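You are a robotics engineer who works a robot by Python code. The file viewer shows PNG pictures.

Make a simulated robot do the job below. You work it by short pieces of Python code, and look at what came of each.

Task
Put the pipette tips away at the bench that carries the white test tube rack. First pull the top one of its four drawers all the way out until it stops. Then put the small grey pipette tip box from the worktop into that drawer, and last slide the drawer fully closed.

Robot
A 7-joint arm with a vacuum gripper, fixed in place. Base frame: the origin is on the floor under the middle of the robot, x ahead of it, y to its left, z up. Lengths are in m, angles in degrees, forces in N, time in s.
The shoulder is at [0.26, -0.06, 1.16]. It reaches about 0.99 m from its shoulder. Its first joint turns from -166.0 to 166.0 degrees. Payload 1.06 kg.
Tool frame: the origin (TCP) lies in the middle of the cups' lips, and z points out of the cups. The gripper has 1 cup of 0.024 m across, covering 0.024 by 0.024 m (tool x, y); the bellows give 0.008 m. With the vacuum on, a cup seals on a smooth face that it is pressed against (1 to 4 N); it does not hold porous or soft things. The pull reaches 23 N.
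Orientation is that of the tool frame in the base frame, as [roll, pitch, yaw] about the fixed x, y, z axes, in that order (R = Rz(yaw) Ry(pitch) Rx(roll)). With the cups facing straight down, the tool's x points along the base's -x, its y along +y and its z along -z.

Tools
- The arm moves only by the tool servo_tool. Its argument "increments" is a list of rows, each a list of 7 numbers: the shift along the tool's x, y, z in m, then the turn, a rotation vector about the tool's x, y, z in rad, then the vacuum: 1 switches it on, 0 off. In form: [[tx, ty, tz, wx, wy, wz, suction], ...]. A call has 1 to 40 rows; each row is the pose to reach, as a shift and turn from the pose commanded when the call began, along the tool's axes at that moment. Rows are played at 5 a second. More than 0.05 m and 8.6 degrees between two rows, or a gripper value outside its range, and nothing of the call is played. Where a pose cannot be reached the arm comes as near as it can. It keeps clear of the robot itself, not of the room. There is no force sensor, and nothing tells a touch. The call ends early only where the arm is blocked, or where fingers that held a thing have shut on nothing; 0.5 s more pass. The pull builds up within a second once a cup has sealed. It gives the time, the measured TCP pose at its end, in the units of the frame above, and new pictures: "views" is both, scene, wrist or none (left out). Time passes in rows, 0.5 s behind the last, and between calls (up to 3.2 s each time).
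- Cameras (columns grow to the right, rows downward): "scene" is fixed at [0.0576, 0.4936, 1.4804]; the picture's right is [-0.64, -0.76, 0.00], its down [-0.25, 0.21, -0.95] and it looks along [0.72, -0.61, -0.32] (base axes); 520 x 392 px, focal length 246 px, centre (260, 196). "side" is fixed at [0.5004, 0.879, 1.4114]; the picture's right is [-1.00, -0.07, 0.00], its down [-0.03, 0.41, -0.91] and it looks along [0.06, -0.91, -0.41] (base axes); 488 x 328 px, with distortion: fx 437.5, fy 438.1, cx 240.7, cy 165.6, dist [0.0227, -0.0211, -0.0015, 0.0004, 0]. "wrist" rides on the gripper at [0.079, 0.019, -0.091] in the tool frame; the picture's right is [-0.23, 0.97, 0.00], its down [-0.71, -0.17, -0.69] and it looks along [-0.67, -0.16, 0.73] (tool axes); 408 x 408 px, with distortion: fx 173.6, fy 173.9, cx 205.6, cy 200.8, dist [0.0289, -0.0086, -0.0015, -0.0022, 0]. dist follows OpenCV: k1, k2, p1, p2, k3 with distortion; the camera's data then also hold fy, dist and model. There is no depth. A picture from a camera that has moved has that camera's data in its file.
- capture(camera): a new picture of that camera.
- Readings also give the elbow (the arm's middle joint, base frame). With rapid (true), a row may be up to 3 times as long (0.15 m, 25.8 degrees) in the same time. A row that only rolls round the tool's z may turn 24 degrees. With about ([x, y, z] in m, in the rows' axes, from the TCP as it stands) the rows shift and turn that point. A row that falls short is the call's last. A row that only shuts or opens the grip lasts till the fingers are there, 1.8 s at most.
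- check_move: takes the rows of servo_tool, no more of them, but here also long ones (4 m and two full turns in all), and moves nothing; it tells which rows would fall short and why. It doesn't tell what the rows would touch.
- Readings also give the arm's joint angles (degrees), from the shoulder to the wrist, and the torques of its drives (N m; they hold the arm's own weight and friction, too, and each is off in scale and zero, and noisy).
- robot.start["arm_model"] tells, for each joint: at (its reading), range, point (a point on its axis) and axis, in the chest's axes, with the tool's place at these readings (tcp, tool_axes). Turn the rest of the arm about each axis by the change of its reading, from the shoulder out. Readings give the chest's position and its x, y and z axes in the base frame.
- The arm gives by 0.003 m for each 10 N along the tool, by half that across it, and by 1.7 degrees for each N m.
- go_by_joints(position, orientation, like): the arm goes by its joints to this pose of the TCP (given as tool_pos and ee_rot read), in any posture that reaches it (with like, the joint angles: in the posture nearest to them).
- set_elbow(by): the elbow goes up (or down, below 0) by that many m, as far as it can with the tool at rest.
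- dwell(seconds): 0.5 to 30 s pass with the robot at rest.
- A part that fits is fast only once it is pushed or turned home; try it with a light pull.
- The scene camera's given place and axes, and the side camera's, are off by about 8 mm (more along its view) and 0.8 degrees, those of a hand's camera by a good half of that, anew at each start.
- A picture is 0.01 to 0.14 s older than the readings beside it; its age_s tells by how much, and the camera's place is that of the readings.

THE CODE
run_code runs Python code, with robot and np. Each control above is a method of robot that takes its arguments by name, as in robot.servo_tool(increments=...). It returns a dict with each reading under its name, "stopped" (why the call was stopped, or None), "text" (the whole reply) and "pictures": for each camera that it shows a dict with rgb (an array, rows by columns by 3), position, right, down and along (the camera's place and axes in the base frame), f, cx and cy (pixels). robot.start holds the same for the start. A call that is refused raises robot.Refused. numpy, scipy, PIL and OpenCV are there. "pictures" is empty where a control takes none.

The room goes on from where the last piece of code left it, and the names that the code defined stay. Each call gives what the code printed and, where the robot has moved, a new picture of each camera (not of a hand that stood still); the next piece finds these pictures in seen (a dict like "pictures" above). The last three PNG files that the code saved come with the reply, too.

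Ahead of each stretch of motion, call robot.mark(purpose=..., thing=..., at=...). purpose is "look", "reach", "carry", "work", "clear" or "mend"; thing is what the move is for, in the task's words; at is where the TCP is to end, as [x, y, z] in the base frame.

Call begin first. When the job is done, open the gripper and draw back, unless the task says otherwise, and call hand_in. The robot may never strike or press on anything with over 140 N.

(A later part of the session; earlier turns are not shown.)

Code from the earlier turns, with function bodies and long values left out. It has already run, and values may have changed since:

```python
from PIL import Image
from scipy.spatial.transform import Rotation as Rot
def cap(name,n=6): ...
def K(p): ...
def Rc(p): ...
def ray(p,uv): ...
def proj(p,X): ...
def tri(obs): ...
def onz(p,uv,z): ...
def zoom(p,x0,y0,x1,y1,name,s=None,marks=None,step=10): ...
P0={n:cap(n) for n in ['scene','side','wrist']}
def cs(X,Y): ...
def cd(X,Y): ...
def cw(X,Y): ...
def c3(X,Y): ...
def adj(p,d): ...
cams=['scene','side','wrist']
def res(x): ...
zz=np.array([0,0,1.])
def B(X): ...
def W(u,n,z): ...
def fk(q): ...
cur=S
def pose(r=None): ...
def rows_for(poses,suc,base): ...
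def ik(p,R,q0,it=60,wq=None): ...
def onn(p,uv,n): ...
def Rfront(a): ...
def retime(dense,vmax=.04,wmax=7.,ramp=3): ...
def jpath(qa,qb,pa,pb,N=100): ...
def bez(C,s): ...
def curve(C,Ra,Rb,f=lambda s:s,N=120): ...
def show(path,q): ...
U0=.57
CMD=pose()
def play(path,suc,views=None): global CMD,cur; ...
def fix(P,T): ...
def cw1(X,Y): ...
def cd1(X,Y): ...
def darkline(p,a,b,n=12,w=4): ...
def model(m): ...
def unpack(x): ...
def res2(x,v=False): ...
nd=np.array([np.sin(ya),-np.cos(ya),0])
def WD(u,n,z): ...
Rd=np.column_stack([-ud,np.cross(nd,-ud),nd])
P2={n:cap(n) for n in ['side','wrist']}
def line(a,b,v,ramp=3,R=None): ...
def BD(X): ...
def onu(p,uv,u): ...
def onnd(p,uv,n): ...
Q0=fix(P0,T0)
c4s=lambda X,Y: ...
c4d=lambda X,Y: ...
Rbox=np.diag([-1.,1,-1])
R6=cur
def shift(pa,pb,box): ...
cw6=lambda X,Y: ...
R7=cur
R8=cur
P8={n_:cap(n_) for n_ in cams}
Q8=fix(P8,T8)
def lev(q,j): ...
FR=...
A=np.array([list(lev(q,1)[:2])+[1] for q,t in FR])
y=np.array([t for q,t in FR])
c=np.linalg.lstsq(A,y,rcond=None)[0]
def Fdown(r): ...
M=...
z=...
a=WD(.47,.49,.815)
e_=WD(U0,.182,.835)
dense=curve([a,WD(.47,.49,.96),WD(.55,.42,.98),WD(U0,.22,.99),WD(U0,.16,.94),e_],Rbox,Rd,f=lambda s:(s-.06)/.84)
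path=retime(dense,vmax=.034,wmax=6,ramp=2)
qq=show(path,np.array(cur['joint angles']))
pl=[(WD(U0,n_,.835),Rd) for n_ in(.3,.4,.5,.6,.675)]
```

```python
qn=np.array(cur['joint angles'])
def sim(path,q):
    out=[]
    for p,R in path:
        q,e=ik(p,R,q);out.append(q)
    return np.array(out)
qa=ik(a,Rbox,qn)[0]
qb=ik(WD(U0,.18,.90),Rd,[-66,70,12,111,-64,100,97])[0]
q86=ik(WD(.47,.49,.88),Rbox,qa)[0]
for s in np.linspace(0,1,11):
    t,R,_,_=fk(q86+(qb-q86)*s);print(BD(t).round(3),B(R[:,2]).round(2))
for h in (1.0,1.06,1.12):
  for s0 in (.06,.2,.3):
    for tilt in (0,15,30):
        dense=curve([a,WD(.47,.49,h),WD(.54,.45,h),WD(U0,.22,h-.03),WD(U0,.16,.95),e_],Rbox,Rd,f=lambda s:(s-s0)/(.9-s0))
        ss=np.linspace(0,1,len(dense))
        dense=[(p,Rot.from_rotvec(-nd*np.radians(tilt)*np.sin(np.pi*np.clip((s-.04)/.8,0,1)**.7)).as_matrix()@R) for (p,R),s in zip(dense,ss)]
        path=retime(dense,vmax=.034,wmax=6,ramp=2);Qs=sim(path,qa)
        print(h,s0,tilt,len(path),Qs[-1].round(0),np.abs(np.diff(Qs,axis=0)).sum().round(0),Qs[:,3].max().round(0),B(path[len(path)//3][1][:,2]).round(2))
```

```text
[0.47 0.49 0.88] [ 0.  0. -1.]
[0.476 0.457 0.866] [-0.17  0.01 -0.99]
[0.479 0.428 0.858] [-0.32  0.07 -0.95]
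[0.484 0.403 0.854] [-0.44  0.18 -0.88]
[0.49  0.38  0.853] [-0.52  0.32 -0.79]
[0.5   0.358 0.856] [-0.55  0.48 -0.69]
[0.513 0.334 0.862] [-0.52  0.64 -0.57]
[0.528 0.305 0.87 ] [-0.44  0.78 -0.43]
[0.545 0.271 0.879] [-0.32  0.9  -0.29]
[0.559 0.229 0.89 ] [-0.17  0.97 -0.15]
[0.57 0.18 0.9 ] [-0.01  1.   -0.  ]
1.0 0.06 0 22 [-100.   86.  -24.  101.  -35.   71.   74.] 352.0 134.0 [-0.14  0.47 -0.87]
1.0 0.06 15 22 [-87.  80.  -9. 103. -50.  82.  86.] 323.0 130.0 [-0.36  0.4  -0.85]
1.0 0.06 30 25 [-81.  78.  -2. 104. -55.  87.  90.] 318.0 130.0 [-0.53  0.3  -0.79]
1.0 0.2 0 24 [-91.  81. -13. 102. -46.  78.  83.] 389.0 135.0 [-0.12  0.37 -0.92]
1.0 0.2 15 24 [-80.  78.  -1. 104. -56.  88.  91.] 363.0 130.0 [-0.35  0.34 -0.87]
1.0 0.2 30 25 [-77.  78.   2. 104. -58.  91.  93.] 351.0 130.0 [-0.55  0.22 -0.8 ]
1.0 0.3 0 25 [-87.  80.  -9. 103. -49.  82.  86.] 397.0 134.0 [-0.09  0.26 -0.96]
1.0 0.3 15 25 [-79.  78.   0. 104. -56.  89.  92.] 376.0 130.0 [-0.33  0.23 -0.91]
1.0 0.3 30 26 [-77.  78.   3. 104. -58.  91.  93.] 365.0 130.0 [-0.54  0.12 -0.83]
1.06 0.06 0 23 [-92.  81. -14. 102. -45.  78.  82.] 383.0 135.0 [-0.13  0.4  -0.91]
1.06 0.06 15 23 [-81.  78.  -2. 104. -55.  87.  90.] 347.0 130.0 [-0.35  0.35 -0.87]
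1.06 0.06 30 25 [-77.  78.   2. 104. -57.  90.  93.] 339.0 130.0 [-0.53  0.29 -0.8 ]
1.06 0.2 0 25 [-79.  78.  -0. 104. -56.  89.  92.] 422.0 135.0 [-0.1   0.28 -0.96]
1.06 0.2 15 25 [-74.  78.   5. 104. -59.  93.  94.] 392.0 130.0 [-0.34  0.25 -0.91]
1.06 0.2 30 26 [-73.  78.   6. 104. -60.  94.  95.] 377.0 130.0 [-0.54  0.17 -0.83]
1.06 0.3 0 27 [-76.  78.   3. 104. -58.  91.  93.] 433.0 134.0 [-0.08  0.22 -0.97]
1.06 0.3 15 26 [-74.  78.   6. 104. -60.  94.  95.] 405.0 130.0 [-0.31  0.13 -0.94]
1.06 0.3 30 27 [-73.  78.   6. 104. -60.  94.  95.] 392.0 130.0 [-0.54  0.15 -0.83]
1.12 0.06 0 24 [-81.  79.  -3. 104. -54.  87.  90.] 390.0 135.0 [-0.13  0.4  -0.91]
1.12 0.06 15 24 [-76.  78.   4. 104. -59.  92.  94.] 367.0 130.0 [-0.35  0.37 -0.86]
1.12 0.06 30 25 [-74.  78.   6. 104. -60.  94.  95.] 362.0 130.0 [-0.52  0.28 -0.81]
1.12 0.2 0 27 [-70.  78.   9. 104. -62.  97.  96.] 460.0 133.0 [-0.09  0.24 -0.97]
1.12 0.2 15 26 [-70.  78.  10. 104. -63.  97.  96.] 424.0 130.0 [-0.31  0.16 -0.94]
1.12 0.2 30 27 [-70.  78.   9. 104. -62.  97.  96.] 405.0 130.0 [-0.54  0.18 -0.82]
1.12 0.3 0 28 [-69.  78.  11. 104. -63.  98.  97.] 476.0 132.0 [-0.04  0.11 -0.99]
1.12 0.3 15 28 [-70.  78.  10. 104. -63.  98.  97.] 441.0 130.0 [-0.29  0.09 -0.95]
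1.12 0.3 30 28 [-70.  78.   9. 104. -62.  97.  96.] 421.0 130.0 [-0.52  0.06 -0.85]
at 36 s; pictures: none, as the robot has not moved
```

```python
h,s0,tilt=1.08,.17,18
dense=curve([a,WD(.47,.49,h),WD(.54,.45,h),WD(U0,.22,h-.03),WD(U0,.16,.95),e_],Rbox,Rd,f=lambda s:(s-s0)/(.92-s0))
ss=np.linspace(0,1,len(dense))
dense=[(p,Rot.from_rotvec(-nd*np.radians(tilt)*np.sin(np.pi*np.clip((s-.04)/.8,0,1)**.7)).as_matrix()@R) for (p,R),s in zip(dense,ss)]
path=retime(dense,vmax=.034,wmax=6,ramp=2)
qq=show(path,qa)
pl=[(WD(U0,n_,.835),Rd) for n_ in np.arange(.225,.68,.05)]
show(pl,qq)
print(len(path),robot.check_move(increments=rows_for([(a,Rbox)]+path+pl,0,CMD))['text'])
```

```text
[0.471 0.49  0.826] z [ 0.  0. -1.] cam [0.42 0.41 0.93] w5 [0.47 0.42 1.02] el [0.44 0.4  1.39] [-15.  51.   0. 129. -28.   1.  43.] 0.0
[0.471 0.489 0.848] z [ 0.  0. -1.] cam [0.42 0.41 0.95] w5 [0.47 0.42 1.05] el [0.42 0.4  1.41] [-14.  47.   2. 130. -28.   3.  43.] 0.0
[0.473 0.488 0.879] z [-0.06 -0.   -1.  ] cam [0.43 0.41 0.98] w5 [0.49 0.42 1.08] el [0.4  0.4  1.43] [-11.  43.   6. 130. -28.  12.  43.] 0.0
[0.476 0.486 0.912] z [-0.13 -0.   -0.99] cam [0.44 0.41 1.02] w5 [0.5  0.42 1.11] el [0.38 0.39 1.45] [ -9.  39.  10. 128. -27.  22.  43.] 0.0
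[0.48  0.481 0.944] z [-0.19 -0.   -0.98] cam [0.45 0.4  1.05] w5 [0.52 0.41 1.14] el [0.36 0.39 1.47] [ -8.  36.  13. 126. -25.  31.  43.] 0.0
[0.487 0.473 0.975] z [-0.24  0.   -0.97] cam [0.46 0.39 1.08] w5 [0.54 0.4  1.17] el [0.35 0.37 1.48] [ -8.  33.  16. 124. -23.  39.  42.] 0.0
[0.493 0.463 0.995] z [-0.3   0.08 -0.95] cam [0.47 0.38 1.1 ] w5 [0.55 0.38 1.18] el [0.35 0.35 1.49] [-13.  32.  14. 124. -26.  44.  45.] 0.0
[0.5   0.451 1.012] z [-0.35  0.16 -0.93] cam [0.48 0.36 1.11] w5 [0.56 0.35 1.19] el [0.36 0.33 1.5 ] [-17.  30.  14. 124. -29.  48.  48.] 0.0
[0.508 0.435 1.025] z [-0.38  0.24 -0.89] cam [0.49 0.34 1.12] w5 [0.56 0.32 1.19] el [0.36 0.31 1.5 ] [-22.  30.  13. 124. -32.  52.  52.] 0.0
[0.516 0.417 1.034] z [-0.4   0.32 -0.86] cam [0.49 0.32 1.12] w5 [0.57 0.29 1.19] el [0.36 0.3  1.5 ] [-26.  29.  13. 125. -35.  55.  55.] 0.0
[0.524 0.396 1.039] z [-0.4   0.41 -0.82] cam [0.5  0.29 1.12] w5 [0.57 0.26 1.19] el [0.37 0.28 1.5 ] [-31.  30.  13. 125. -38.  58.  59.] 0.0
[0.532 0.373 1.04 ] z [-0.39  0.49 -0.77] cam [0.5  0.26 1.12] w5 [0.57 0.22 1.18] el [0.38 0.26 1.5 ] [-35.  31.  13. 125. -41.  61.  63.] 0.0
[0.539 0.348 1.038] z [-0.38  0.58 -0.73] cam [0.5  0.24 1.1 ] w5 [0.57 0.19 1.17] el [0.39 0.24 1.49] [-40.  32.  13. 126. -44.  64.  67.] 0.0
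[0.546 0.322 1.032] z [-0.35  0.65 -0.67] cam [0.5  0.21 1.09] w5 [0.56 0.15 1.15] el [0.4  0.22 1.48] [-44.  34.  13. 126. -46.  67.  72.] 0.0
[0.552 0.297 1.023] z [-0.31  0.72 -0.61] cam [0.5  0.18 1.07] w5 [0.56 0.12 1.13] el [0.42 0.2  1.47] [-49.  37.  13. 125. -49.  70.  76.] 0.0
[0.558 0.272 1.011] z [-0.27  0.79 -0.55] cam [0.5  0.15 1.05] w5 [0.55 0.09 1.11] el [0.43 0.18 1.45] [-53.  40.  13. 124. -51.  73.  80.] 0.0
[0.562 0.249 0.997] z [-0.23  0.85 -0.48] cam [0.5  0.13 1.03] w5 [0.54 0.06 1.09] el [0.45 0.15 1.43] [-57.  44.  13. 123. -53.  76.  84.] 0.0
[0.566 0.228 0.98 ] z [-0.19  0.9  -0.4 ] cam [0.5  0.11 1.  ] w5 [0.54 0.04 1.06] el [0.46 0.13 1.4 ] [-61.  49.  12. 121. -54.  80.  87.] 0.0
[0.568 0.211 0.961] z [-0.14  0.94 -0.32] cam [0.5  0.1  0.97] w5 [0.53 0.01 1.02] el [0.47 0.1  1.38] [-65.  53.  11. 119. -56.  83.  90.] 0.0
[0.57  0.197 0.94 ] z [-0.1   0.97 -0.23] cam [0.49 0.09 0.94] w5 [ 0.52 -0.    0.99] el [0.48 0.08 1.34] [-68.  58.  10. 117. -57.  86.  93.] 0.0
[0.572 0.187 0.918] z [-0.06  0.99 -0.14] cam [0.49 0.08 0.91] w5 [ 0.52 -0.01  0.95] el [0.49 0.06 1.31] [-70.  63.   9. 114. -58.  90.  95.] 0.0
[0.572 0.181 0.895] z [-0.03  1.   -0.06] cam [0.49 0.08 0.88] w5 [ 0.51 -0.02  0.91] el [0.49 0.04 1.27] [-72.  69.   7. 111. -59.  93.  94.] 0.0
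[0.573 0.179 0.868] z [-0.01  1.    0.  ] cam [0.48 0.08 0.85] w5 [ 0.51 -0.02  0.87] el [0.5  0.03 1.24] [-73.  74.   7. 107. -60.  95.  94.] 0.0
[0.573 0.18  0.846] z [-0.01  1.    0.  ] cam [0.48 0.08 0.83] w5 [ 0.51 -0.02  0.85] el [0.5  0.03 1.22] [-73.  77.   6. 105. -60.  95.  95.] 0.0
[0.573 0.182 0.835] z [-0.01  1.    0.  ] cam [0.48 0.08 0.82] w5 [ 0.51 -0.02  0.84] el [0.5  0.03 1.21] [-73.  78.   6. 104. -60.  94.  95.] 0.0
[0.572 0.225 0.835] z [-0.01  1.    0.  ] cam [0.48 0.12 0.82] w5 [0.51 0.03 0.84] el [0.51 0.05 1.21] [-70.  77.   4. 108. -64.  91.  96.] 0.0
[0.572 0.275 0.835] z [-0.01  1.    0.  ] cam [0.48 0.17 0.82] w5 [0.51 0.08 0.84] el [0.52 0.07 1.21] [-67.  77.   0. 111. -68.  87.  98.] 0.0
[0.572 0.325 0.835] z [-0.01  1.    0.  ] cam [0.48 0.22 0.82] w5 [0.51 0.13 0.85] el [0.53 0.1  1.21] [-64.  77.  -3. 114. -73.  84. 100.] 0.0
[0.572 0.375 0.835] z [-0.01  1.    0.  ] cam [0.48 0.27 0.82] w5 [0.51 0.18 0.85] el [0.54 0.12 1.21] [-61.  77.  -7. 116. -78.  80. 101.] 0.0
[0.571 0.425 0.835] z [-0.01  1.    0.  ] cam [0.48 0.32 0.82] w5 [0.51 0.23 0.85] el [0.54 0.15 1.21] [-57.  78. -11. 116. -83.  77. 102.] 0.0
[0.571 0.475 0.835] z [-0.01  1.    0.  ] cam [0.48 0.37 0.82] w5 [0.51 0.28 0.85] el [0.55 0.18 1.2 ] [-53.  79. -15. 116. -89.  75. 103.] 0.0
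[0.571 0.525 0.835] z [-0.01  1.    0.  ] cam [0.48 0.42 0.82] w5 [0.51 0.33 0.85] el [0.55 0.21 1.2 ] [-49.  79. -19. 115. -94.  72. 104.] 0.0
[0.571 0.575 0.835] z [-0.01  1.    0.  ] cam [0.48 0.47 0.82] w5 [0.51 0.38 0.85] el [0.55 0.24 1.19] [-45.  80. -22. 112. -99.  69. 104.] 0.0
[0.57  0.625 0.835] z [-0.01  1.    0.  ] cam [0.48 0.52 0.82] w5 [0.51 0.43 0.85] el [0.55 0.27 1.18] [ -41.   82.  -26.  109. -103.   67.  104.] 0.0
[0.57  0.675 0.835] z [-0.01  1.    0.  ] cam [0.48 0.57 0.82] w5 [0.5  0.48 0.85] el [0.55 0.31 1.18] [ -37.   83.  -29.  105. -107.   64.  104.] 0.0
25 every row is in reach
at 36 s; pictures: scene, wrist, side
```

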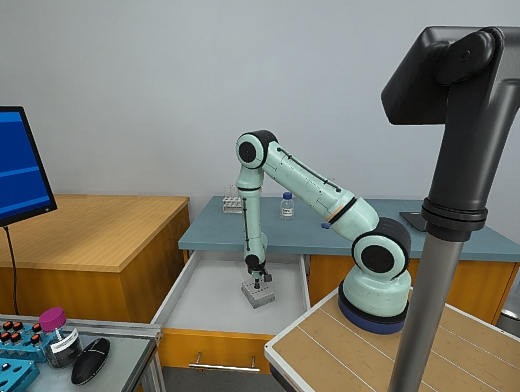

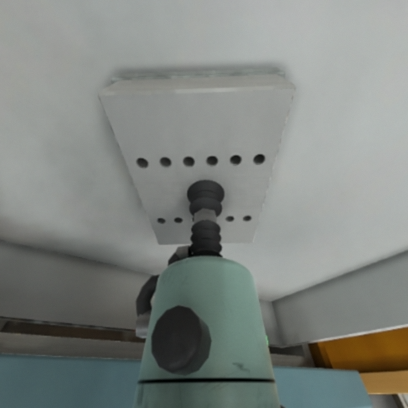

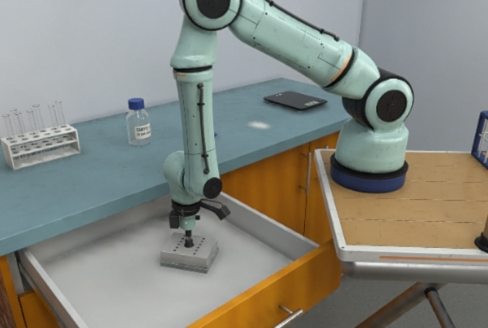

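```python
robot.mark(purpose='clear',thing='small grey pipette tip box',at=a.tolist())
play([(WD(.47,.49,z),Rbox) for z in(.798,.798,.798,.799,.805,.815)],0);print(Fdown(cur))
Pq=cap('side',3);sh=shift(P8['side'],Pq,(156,252,212,276));print(sh)
if Fdown(cur)<8 and abs(sh[1][1])<1.5:
    robot.mark(purpose='reach',thing='top drawer',at=WD(U0,.198,.835).tolist())
    play(path,0)
P10={n_:cap(n_) for n_ in cams};T10=pose()
zoom(P10['side'],0,130,360,328,'b.png',s=4)
```

```text
37.2 B [0.4711 0.4893 0.8163] err [ 0.0001 -0.0004  0.0013] [-0.1  0.  -0.2] [-15.9, 52.1, -0.5, 128.5, -27.2, -0.8, 42.6] [0.07, -20.45, -0.07, -1.82, -0.08, 0.05, 0.03]
-0.5098579117163392
(0.912, array([-0.3858,  0.1513], dtype=float32))
42.7 B [0.5736 0.1807 0.836 ] err [ 0.0009 -0.0015  0.001 ] [ 0.   -0.25 -0.1 ] [-72.9, 77.8, 6.9, 104.4, -60.6, 94.9, 95.1] [0.24, -24.12, 0.58, -0.83, -0.11, 0.56, 0.0]
at 43 s; pictures: scene, wrist, side, b.png
```

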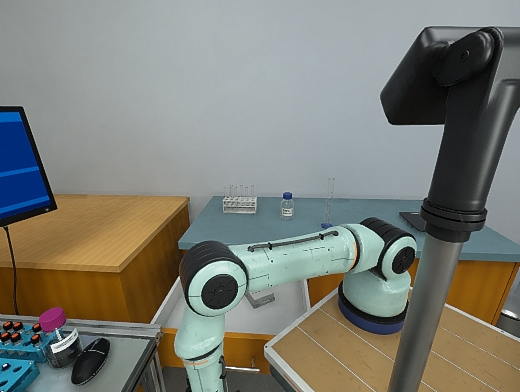

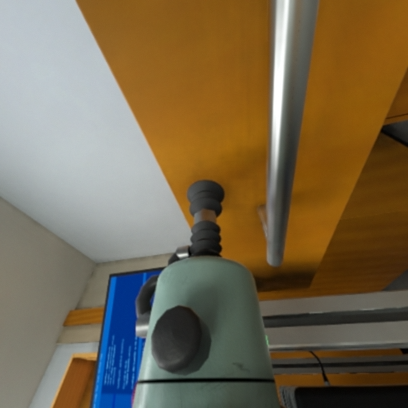

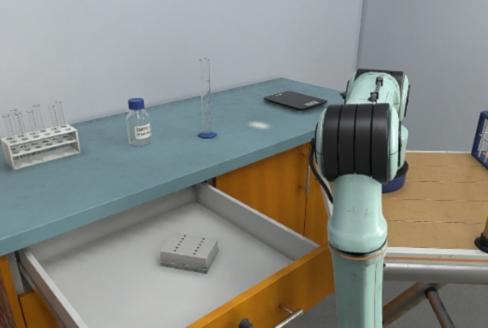

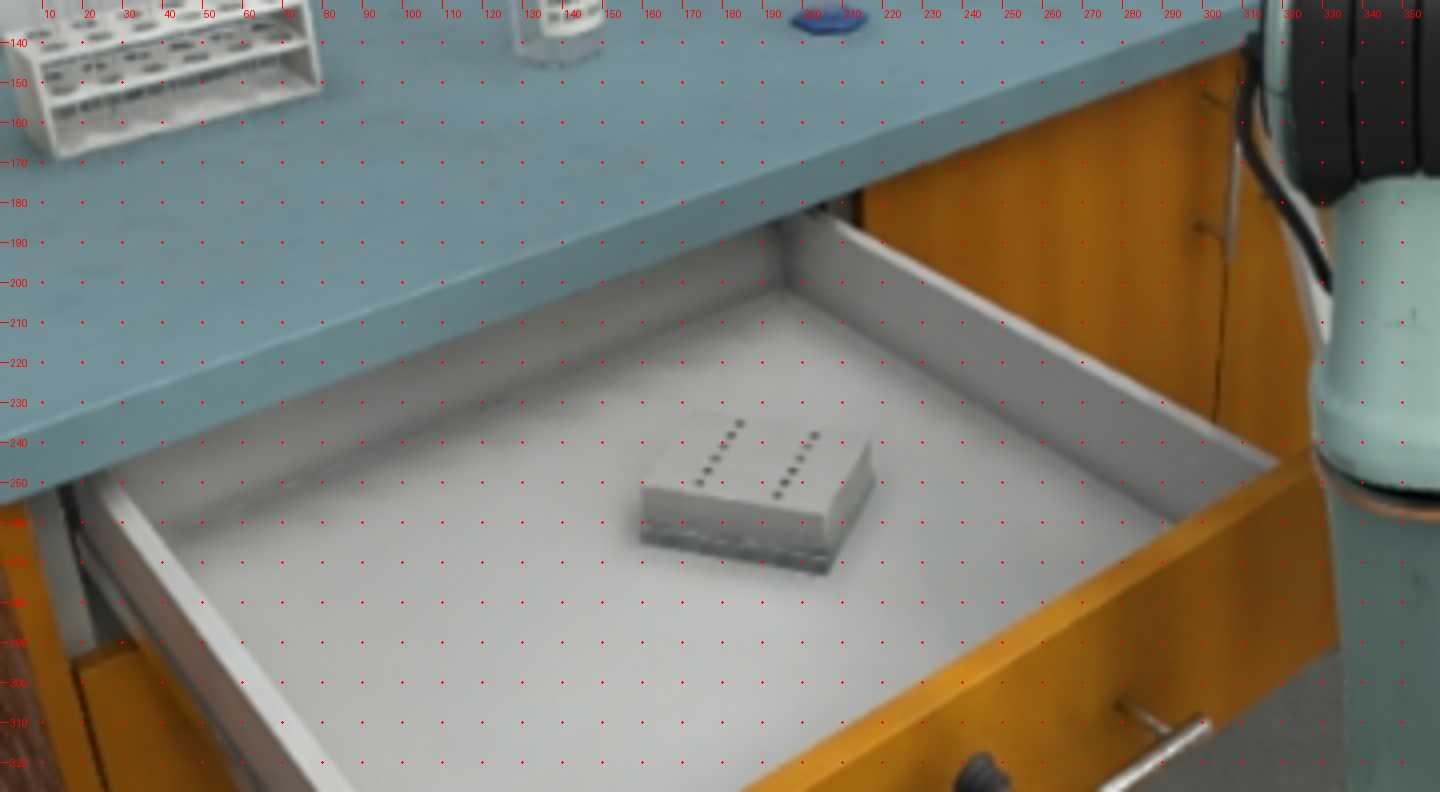

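```python
robot.mark(purpose='work',thing='top drawer',at=WD(U0,.674,.835).tolist())
path=[(WD(U0,n_,.835),Rd) for n_ in(.187,.193,.199,.207,.219,.235)]
ns=list(np.linspace(.235,.615,19)[1:])+[.632,.646,.657,.665,.670,.6735,.676]
path+=[(WD(U0,n_,.835),Rd) for n_ in ns];print(len(path))
play(path,0)
P11={n_:cap(n_) for n_ in cams};T11=pose()
Image.fromarray(np.hstack([P2['wrist']['rgb'],P11['wrist']['rgb']])).resize((1632,816),Image.BICUBIC).save('a.png')
```

```text
31
49.1 B [0.571  0.6752 0.8375] err [ 0.001  -0.001   0.0025] [ 0.   -0.25 -0.2 ] [-36.2, 82.1, -27.5, 105.5, -107.8, 65.4, 103.6] [0.25, -23.7, -5.67, -0.63, 0.66, 0.68, -0.01]
at 49 s; pictures: scene, wrist, side, a.png
```

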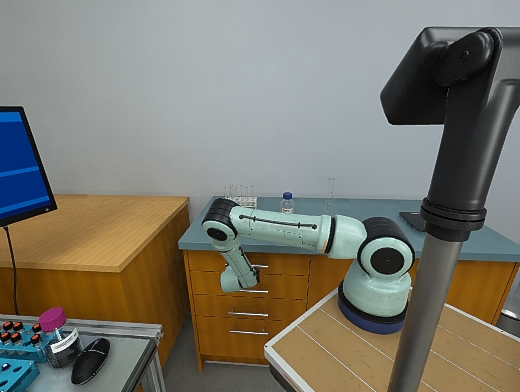

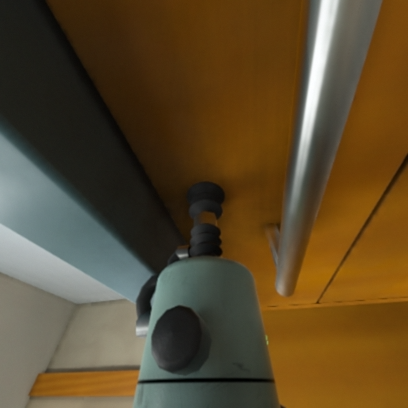

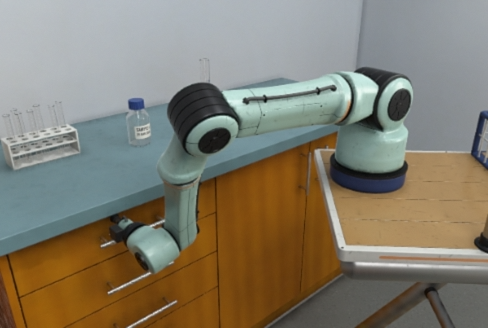

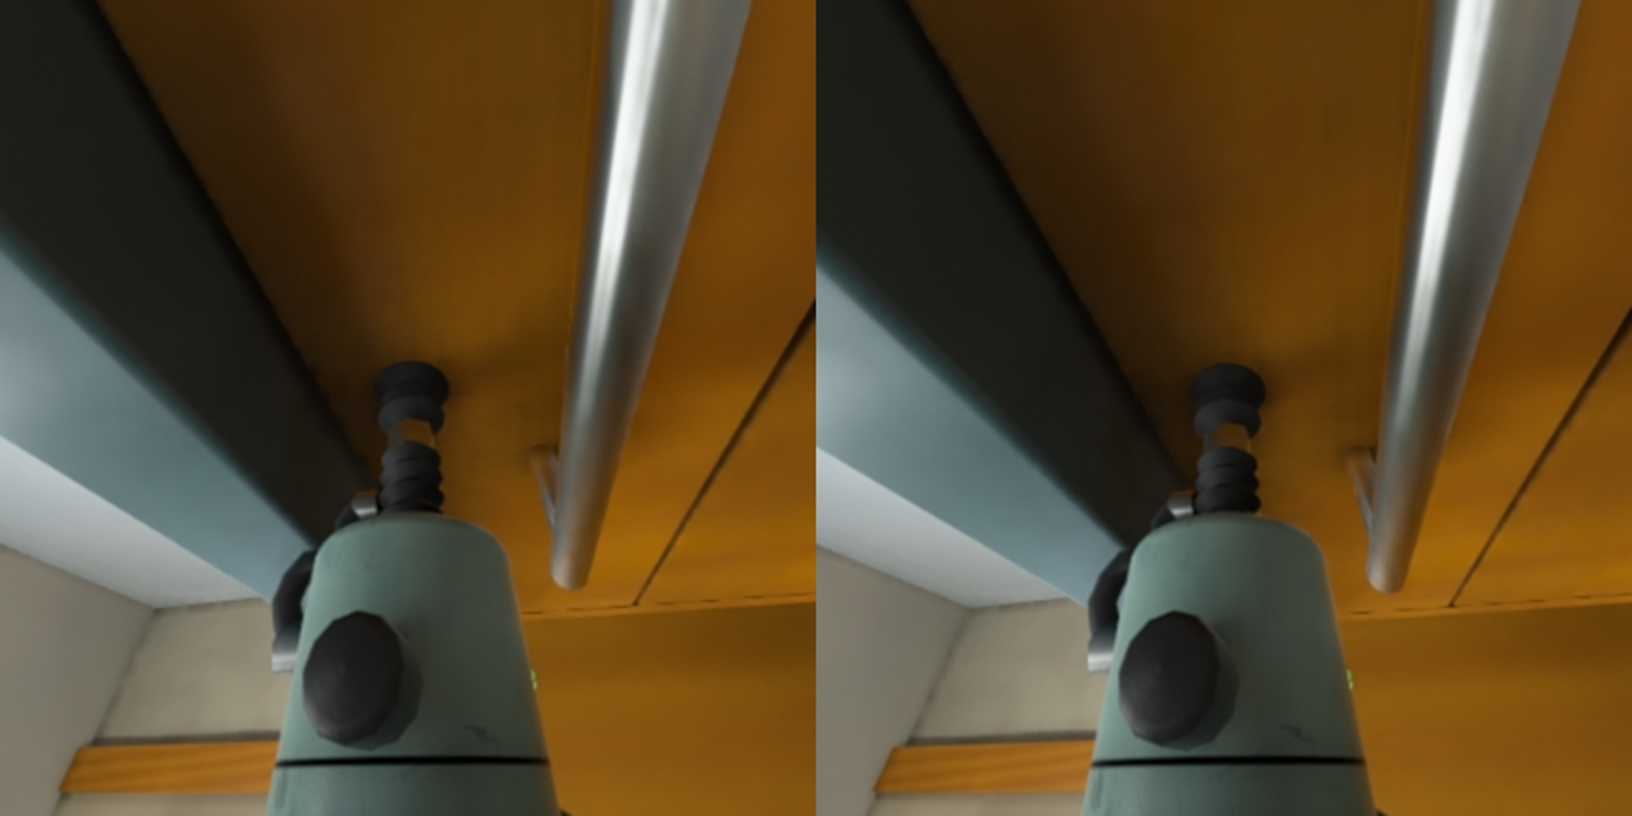

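```python
print('handle end',shift(P2['side'],P11['side'],(94,236,108,252)),'left edge',shift(P2['side'],P11['side'],(2,256,40,305)),'ref handle2',shift(P2['side'],P11['side'],(102,282,120,298)))
print('px per mm',proj(Q0['side'],WD(.63,.631,.795))-proj(Q0['side'],WD(.63,.632,.795)))
Image.fromarray(np.vstack([P['side']['rgb'][225:310,0:130] for P in(P0,P11)])).resize((910,1190),Image.BICUBIC).save('a.png')
```

```text
handle end (0.998, array([ 0.0205, -0.0179], dtype=float32)) left edge (0.978, array([0.0218, 0.1835], dtype=float32)) ref handle2 (1.0, array([ 0.0203, -0.0079], dtype=float32))
px per mm [[0.1847 0.1751]]
at 49 s; pictures: a.png
```

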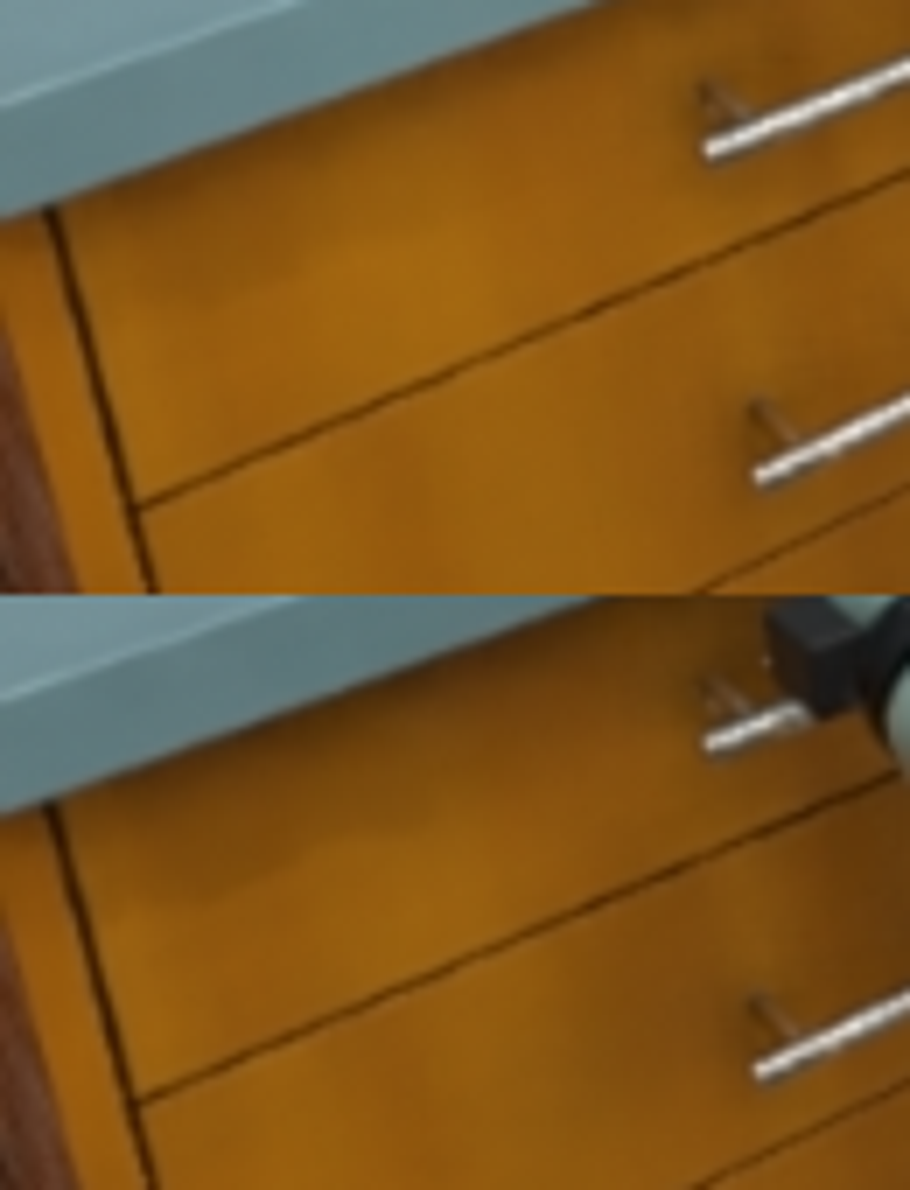

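```python
e=WD(U0,.50,.835)
robot.mark(purpose='clear',thing='top drawer',at=e.tolist())
play(line(CMD[0],e,.03,ramp=2),0)
P12={n_:cap(n_) for n_ in cams}
print('handle',shift(P0['side'],P12['side'],(94,230,125,252)))
Image.fromarray(np.vstack([P['side']['rgb'][40:328,0:340] for P in(P0,P12)])).resize((850,1440),Image.BICUBIC).save('a.png')
Image.fromarray(np.vstack([P['scene']['rgb'][170:392,0:350] for P in(P0,P12)])).resize((1050,1332),Image.BICUBIC).save('b.png')
```

```text
51.2 B [0.5733 0.4993 0.8367] err [ 0.0023 -0.0009  0.0017] [ 0.   -0.25 -0.1 ] [-50.5, 78.2, -15.7, 116.0, -91.9, 74.6, 103.7] [-0.96, -21.59, -2.94, 0.66, 0.47, 0.67, 0.05]
handle (0.989, array([-0.1556, -0.0427], dtype=float32))
at 51 s; pictures: scene, wrist, side, a.png, b.png
```

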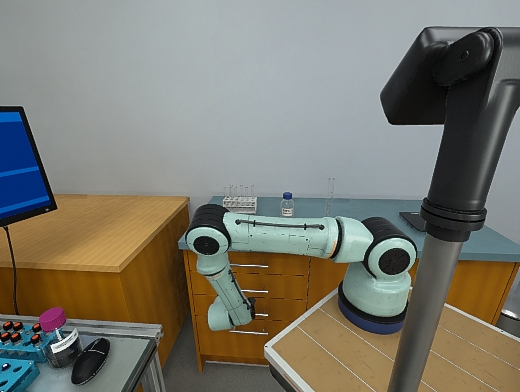

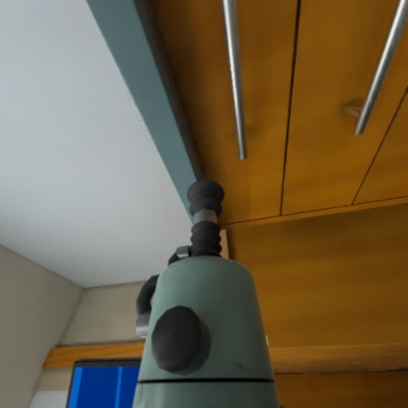

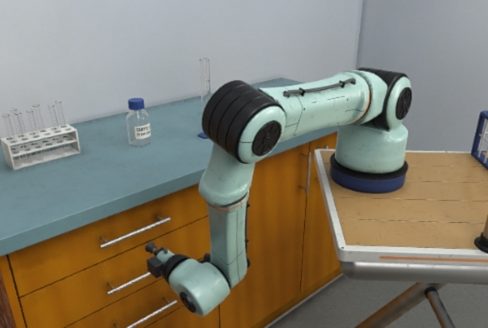

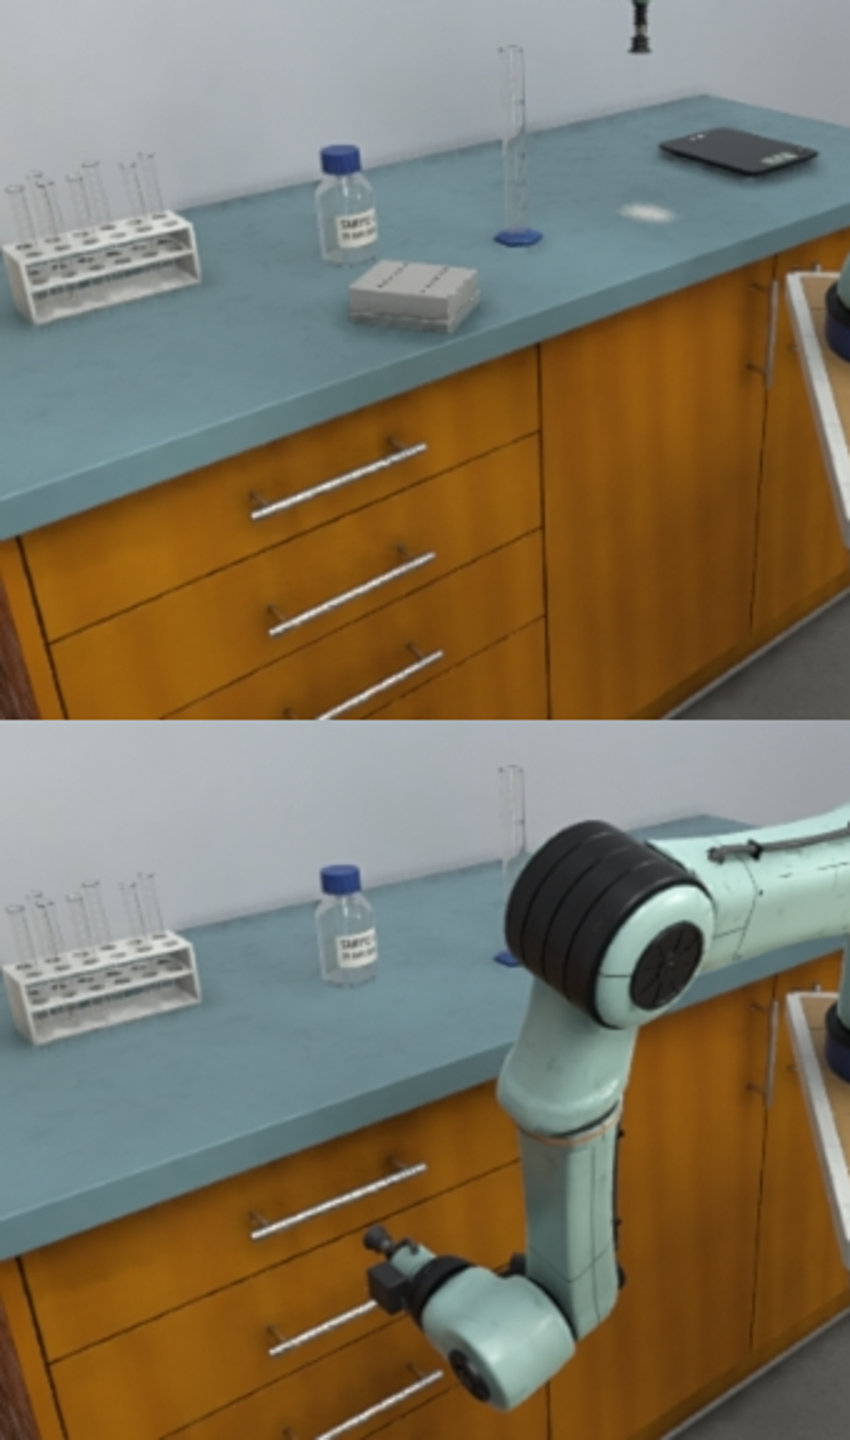

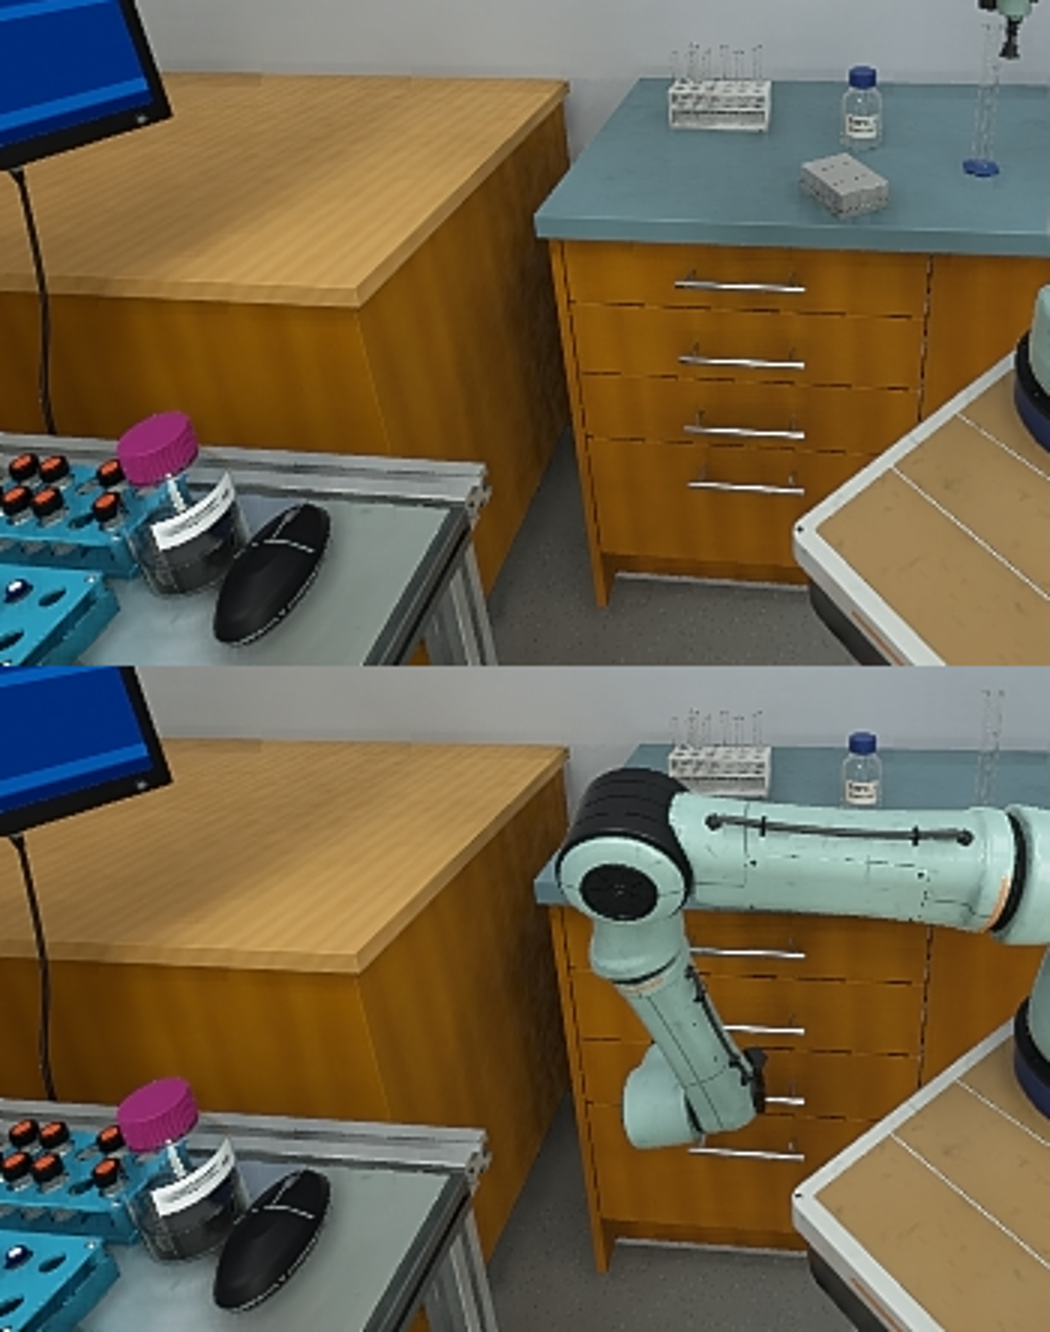

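Request:
hand_in()

```text
Handed in.
```

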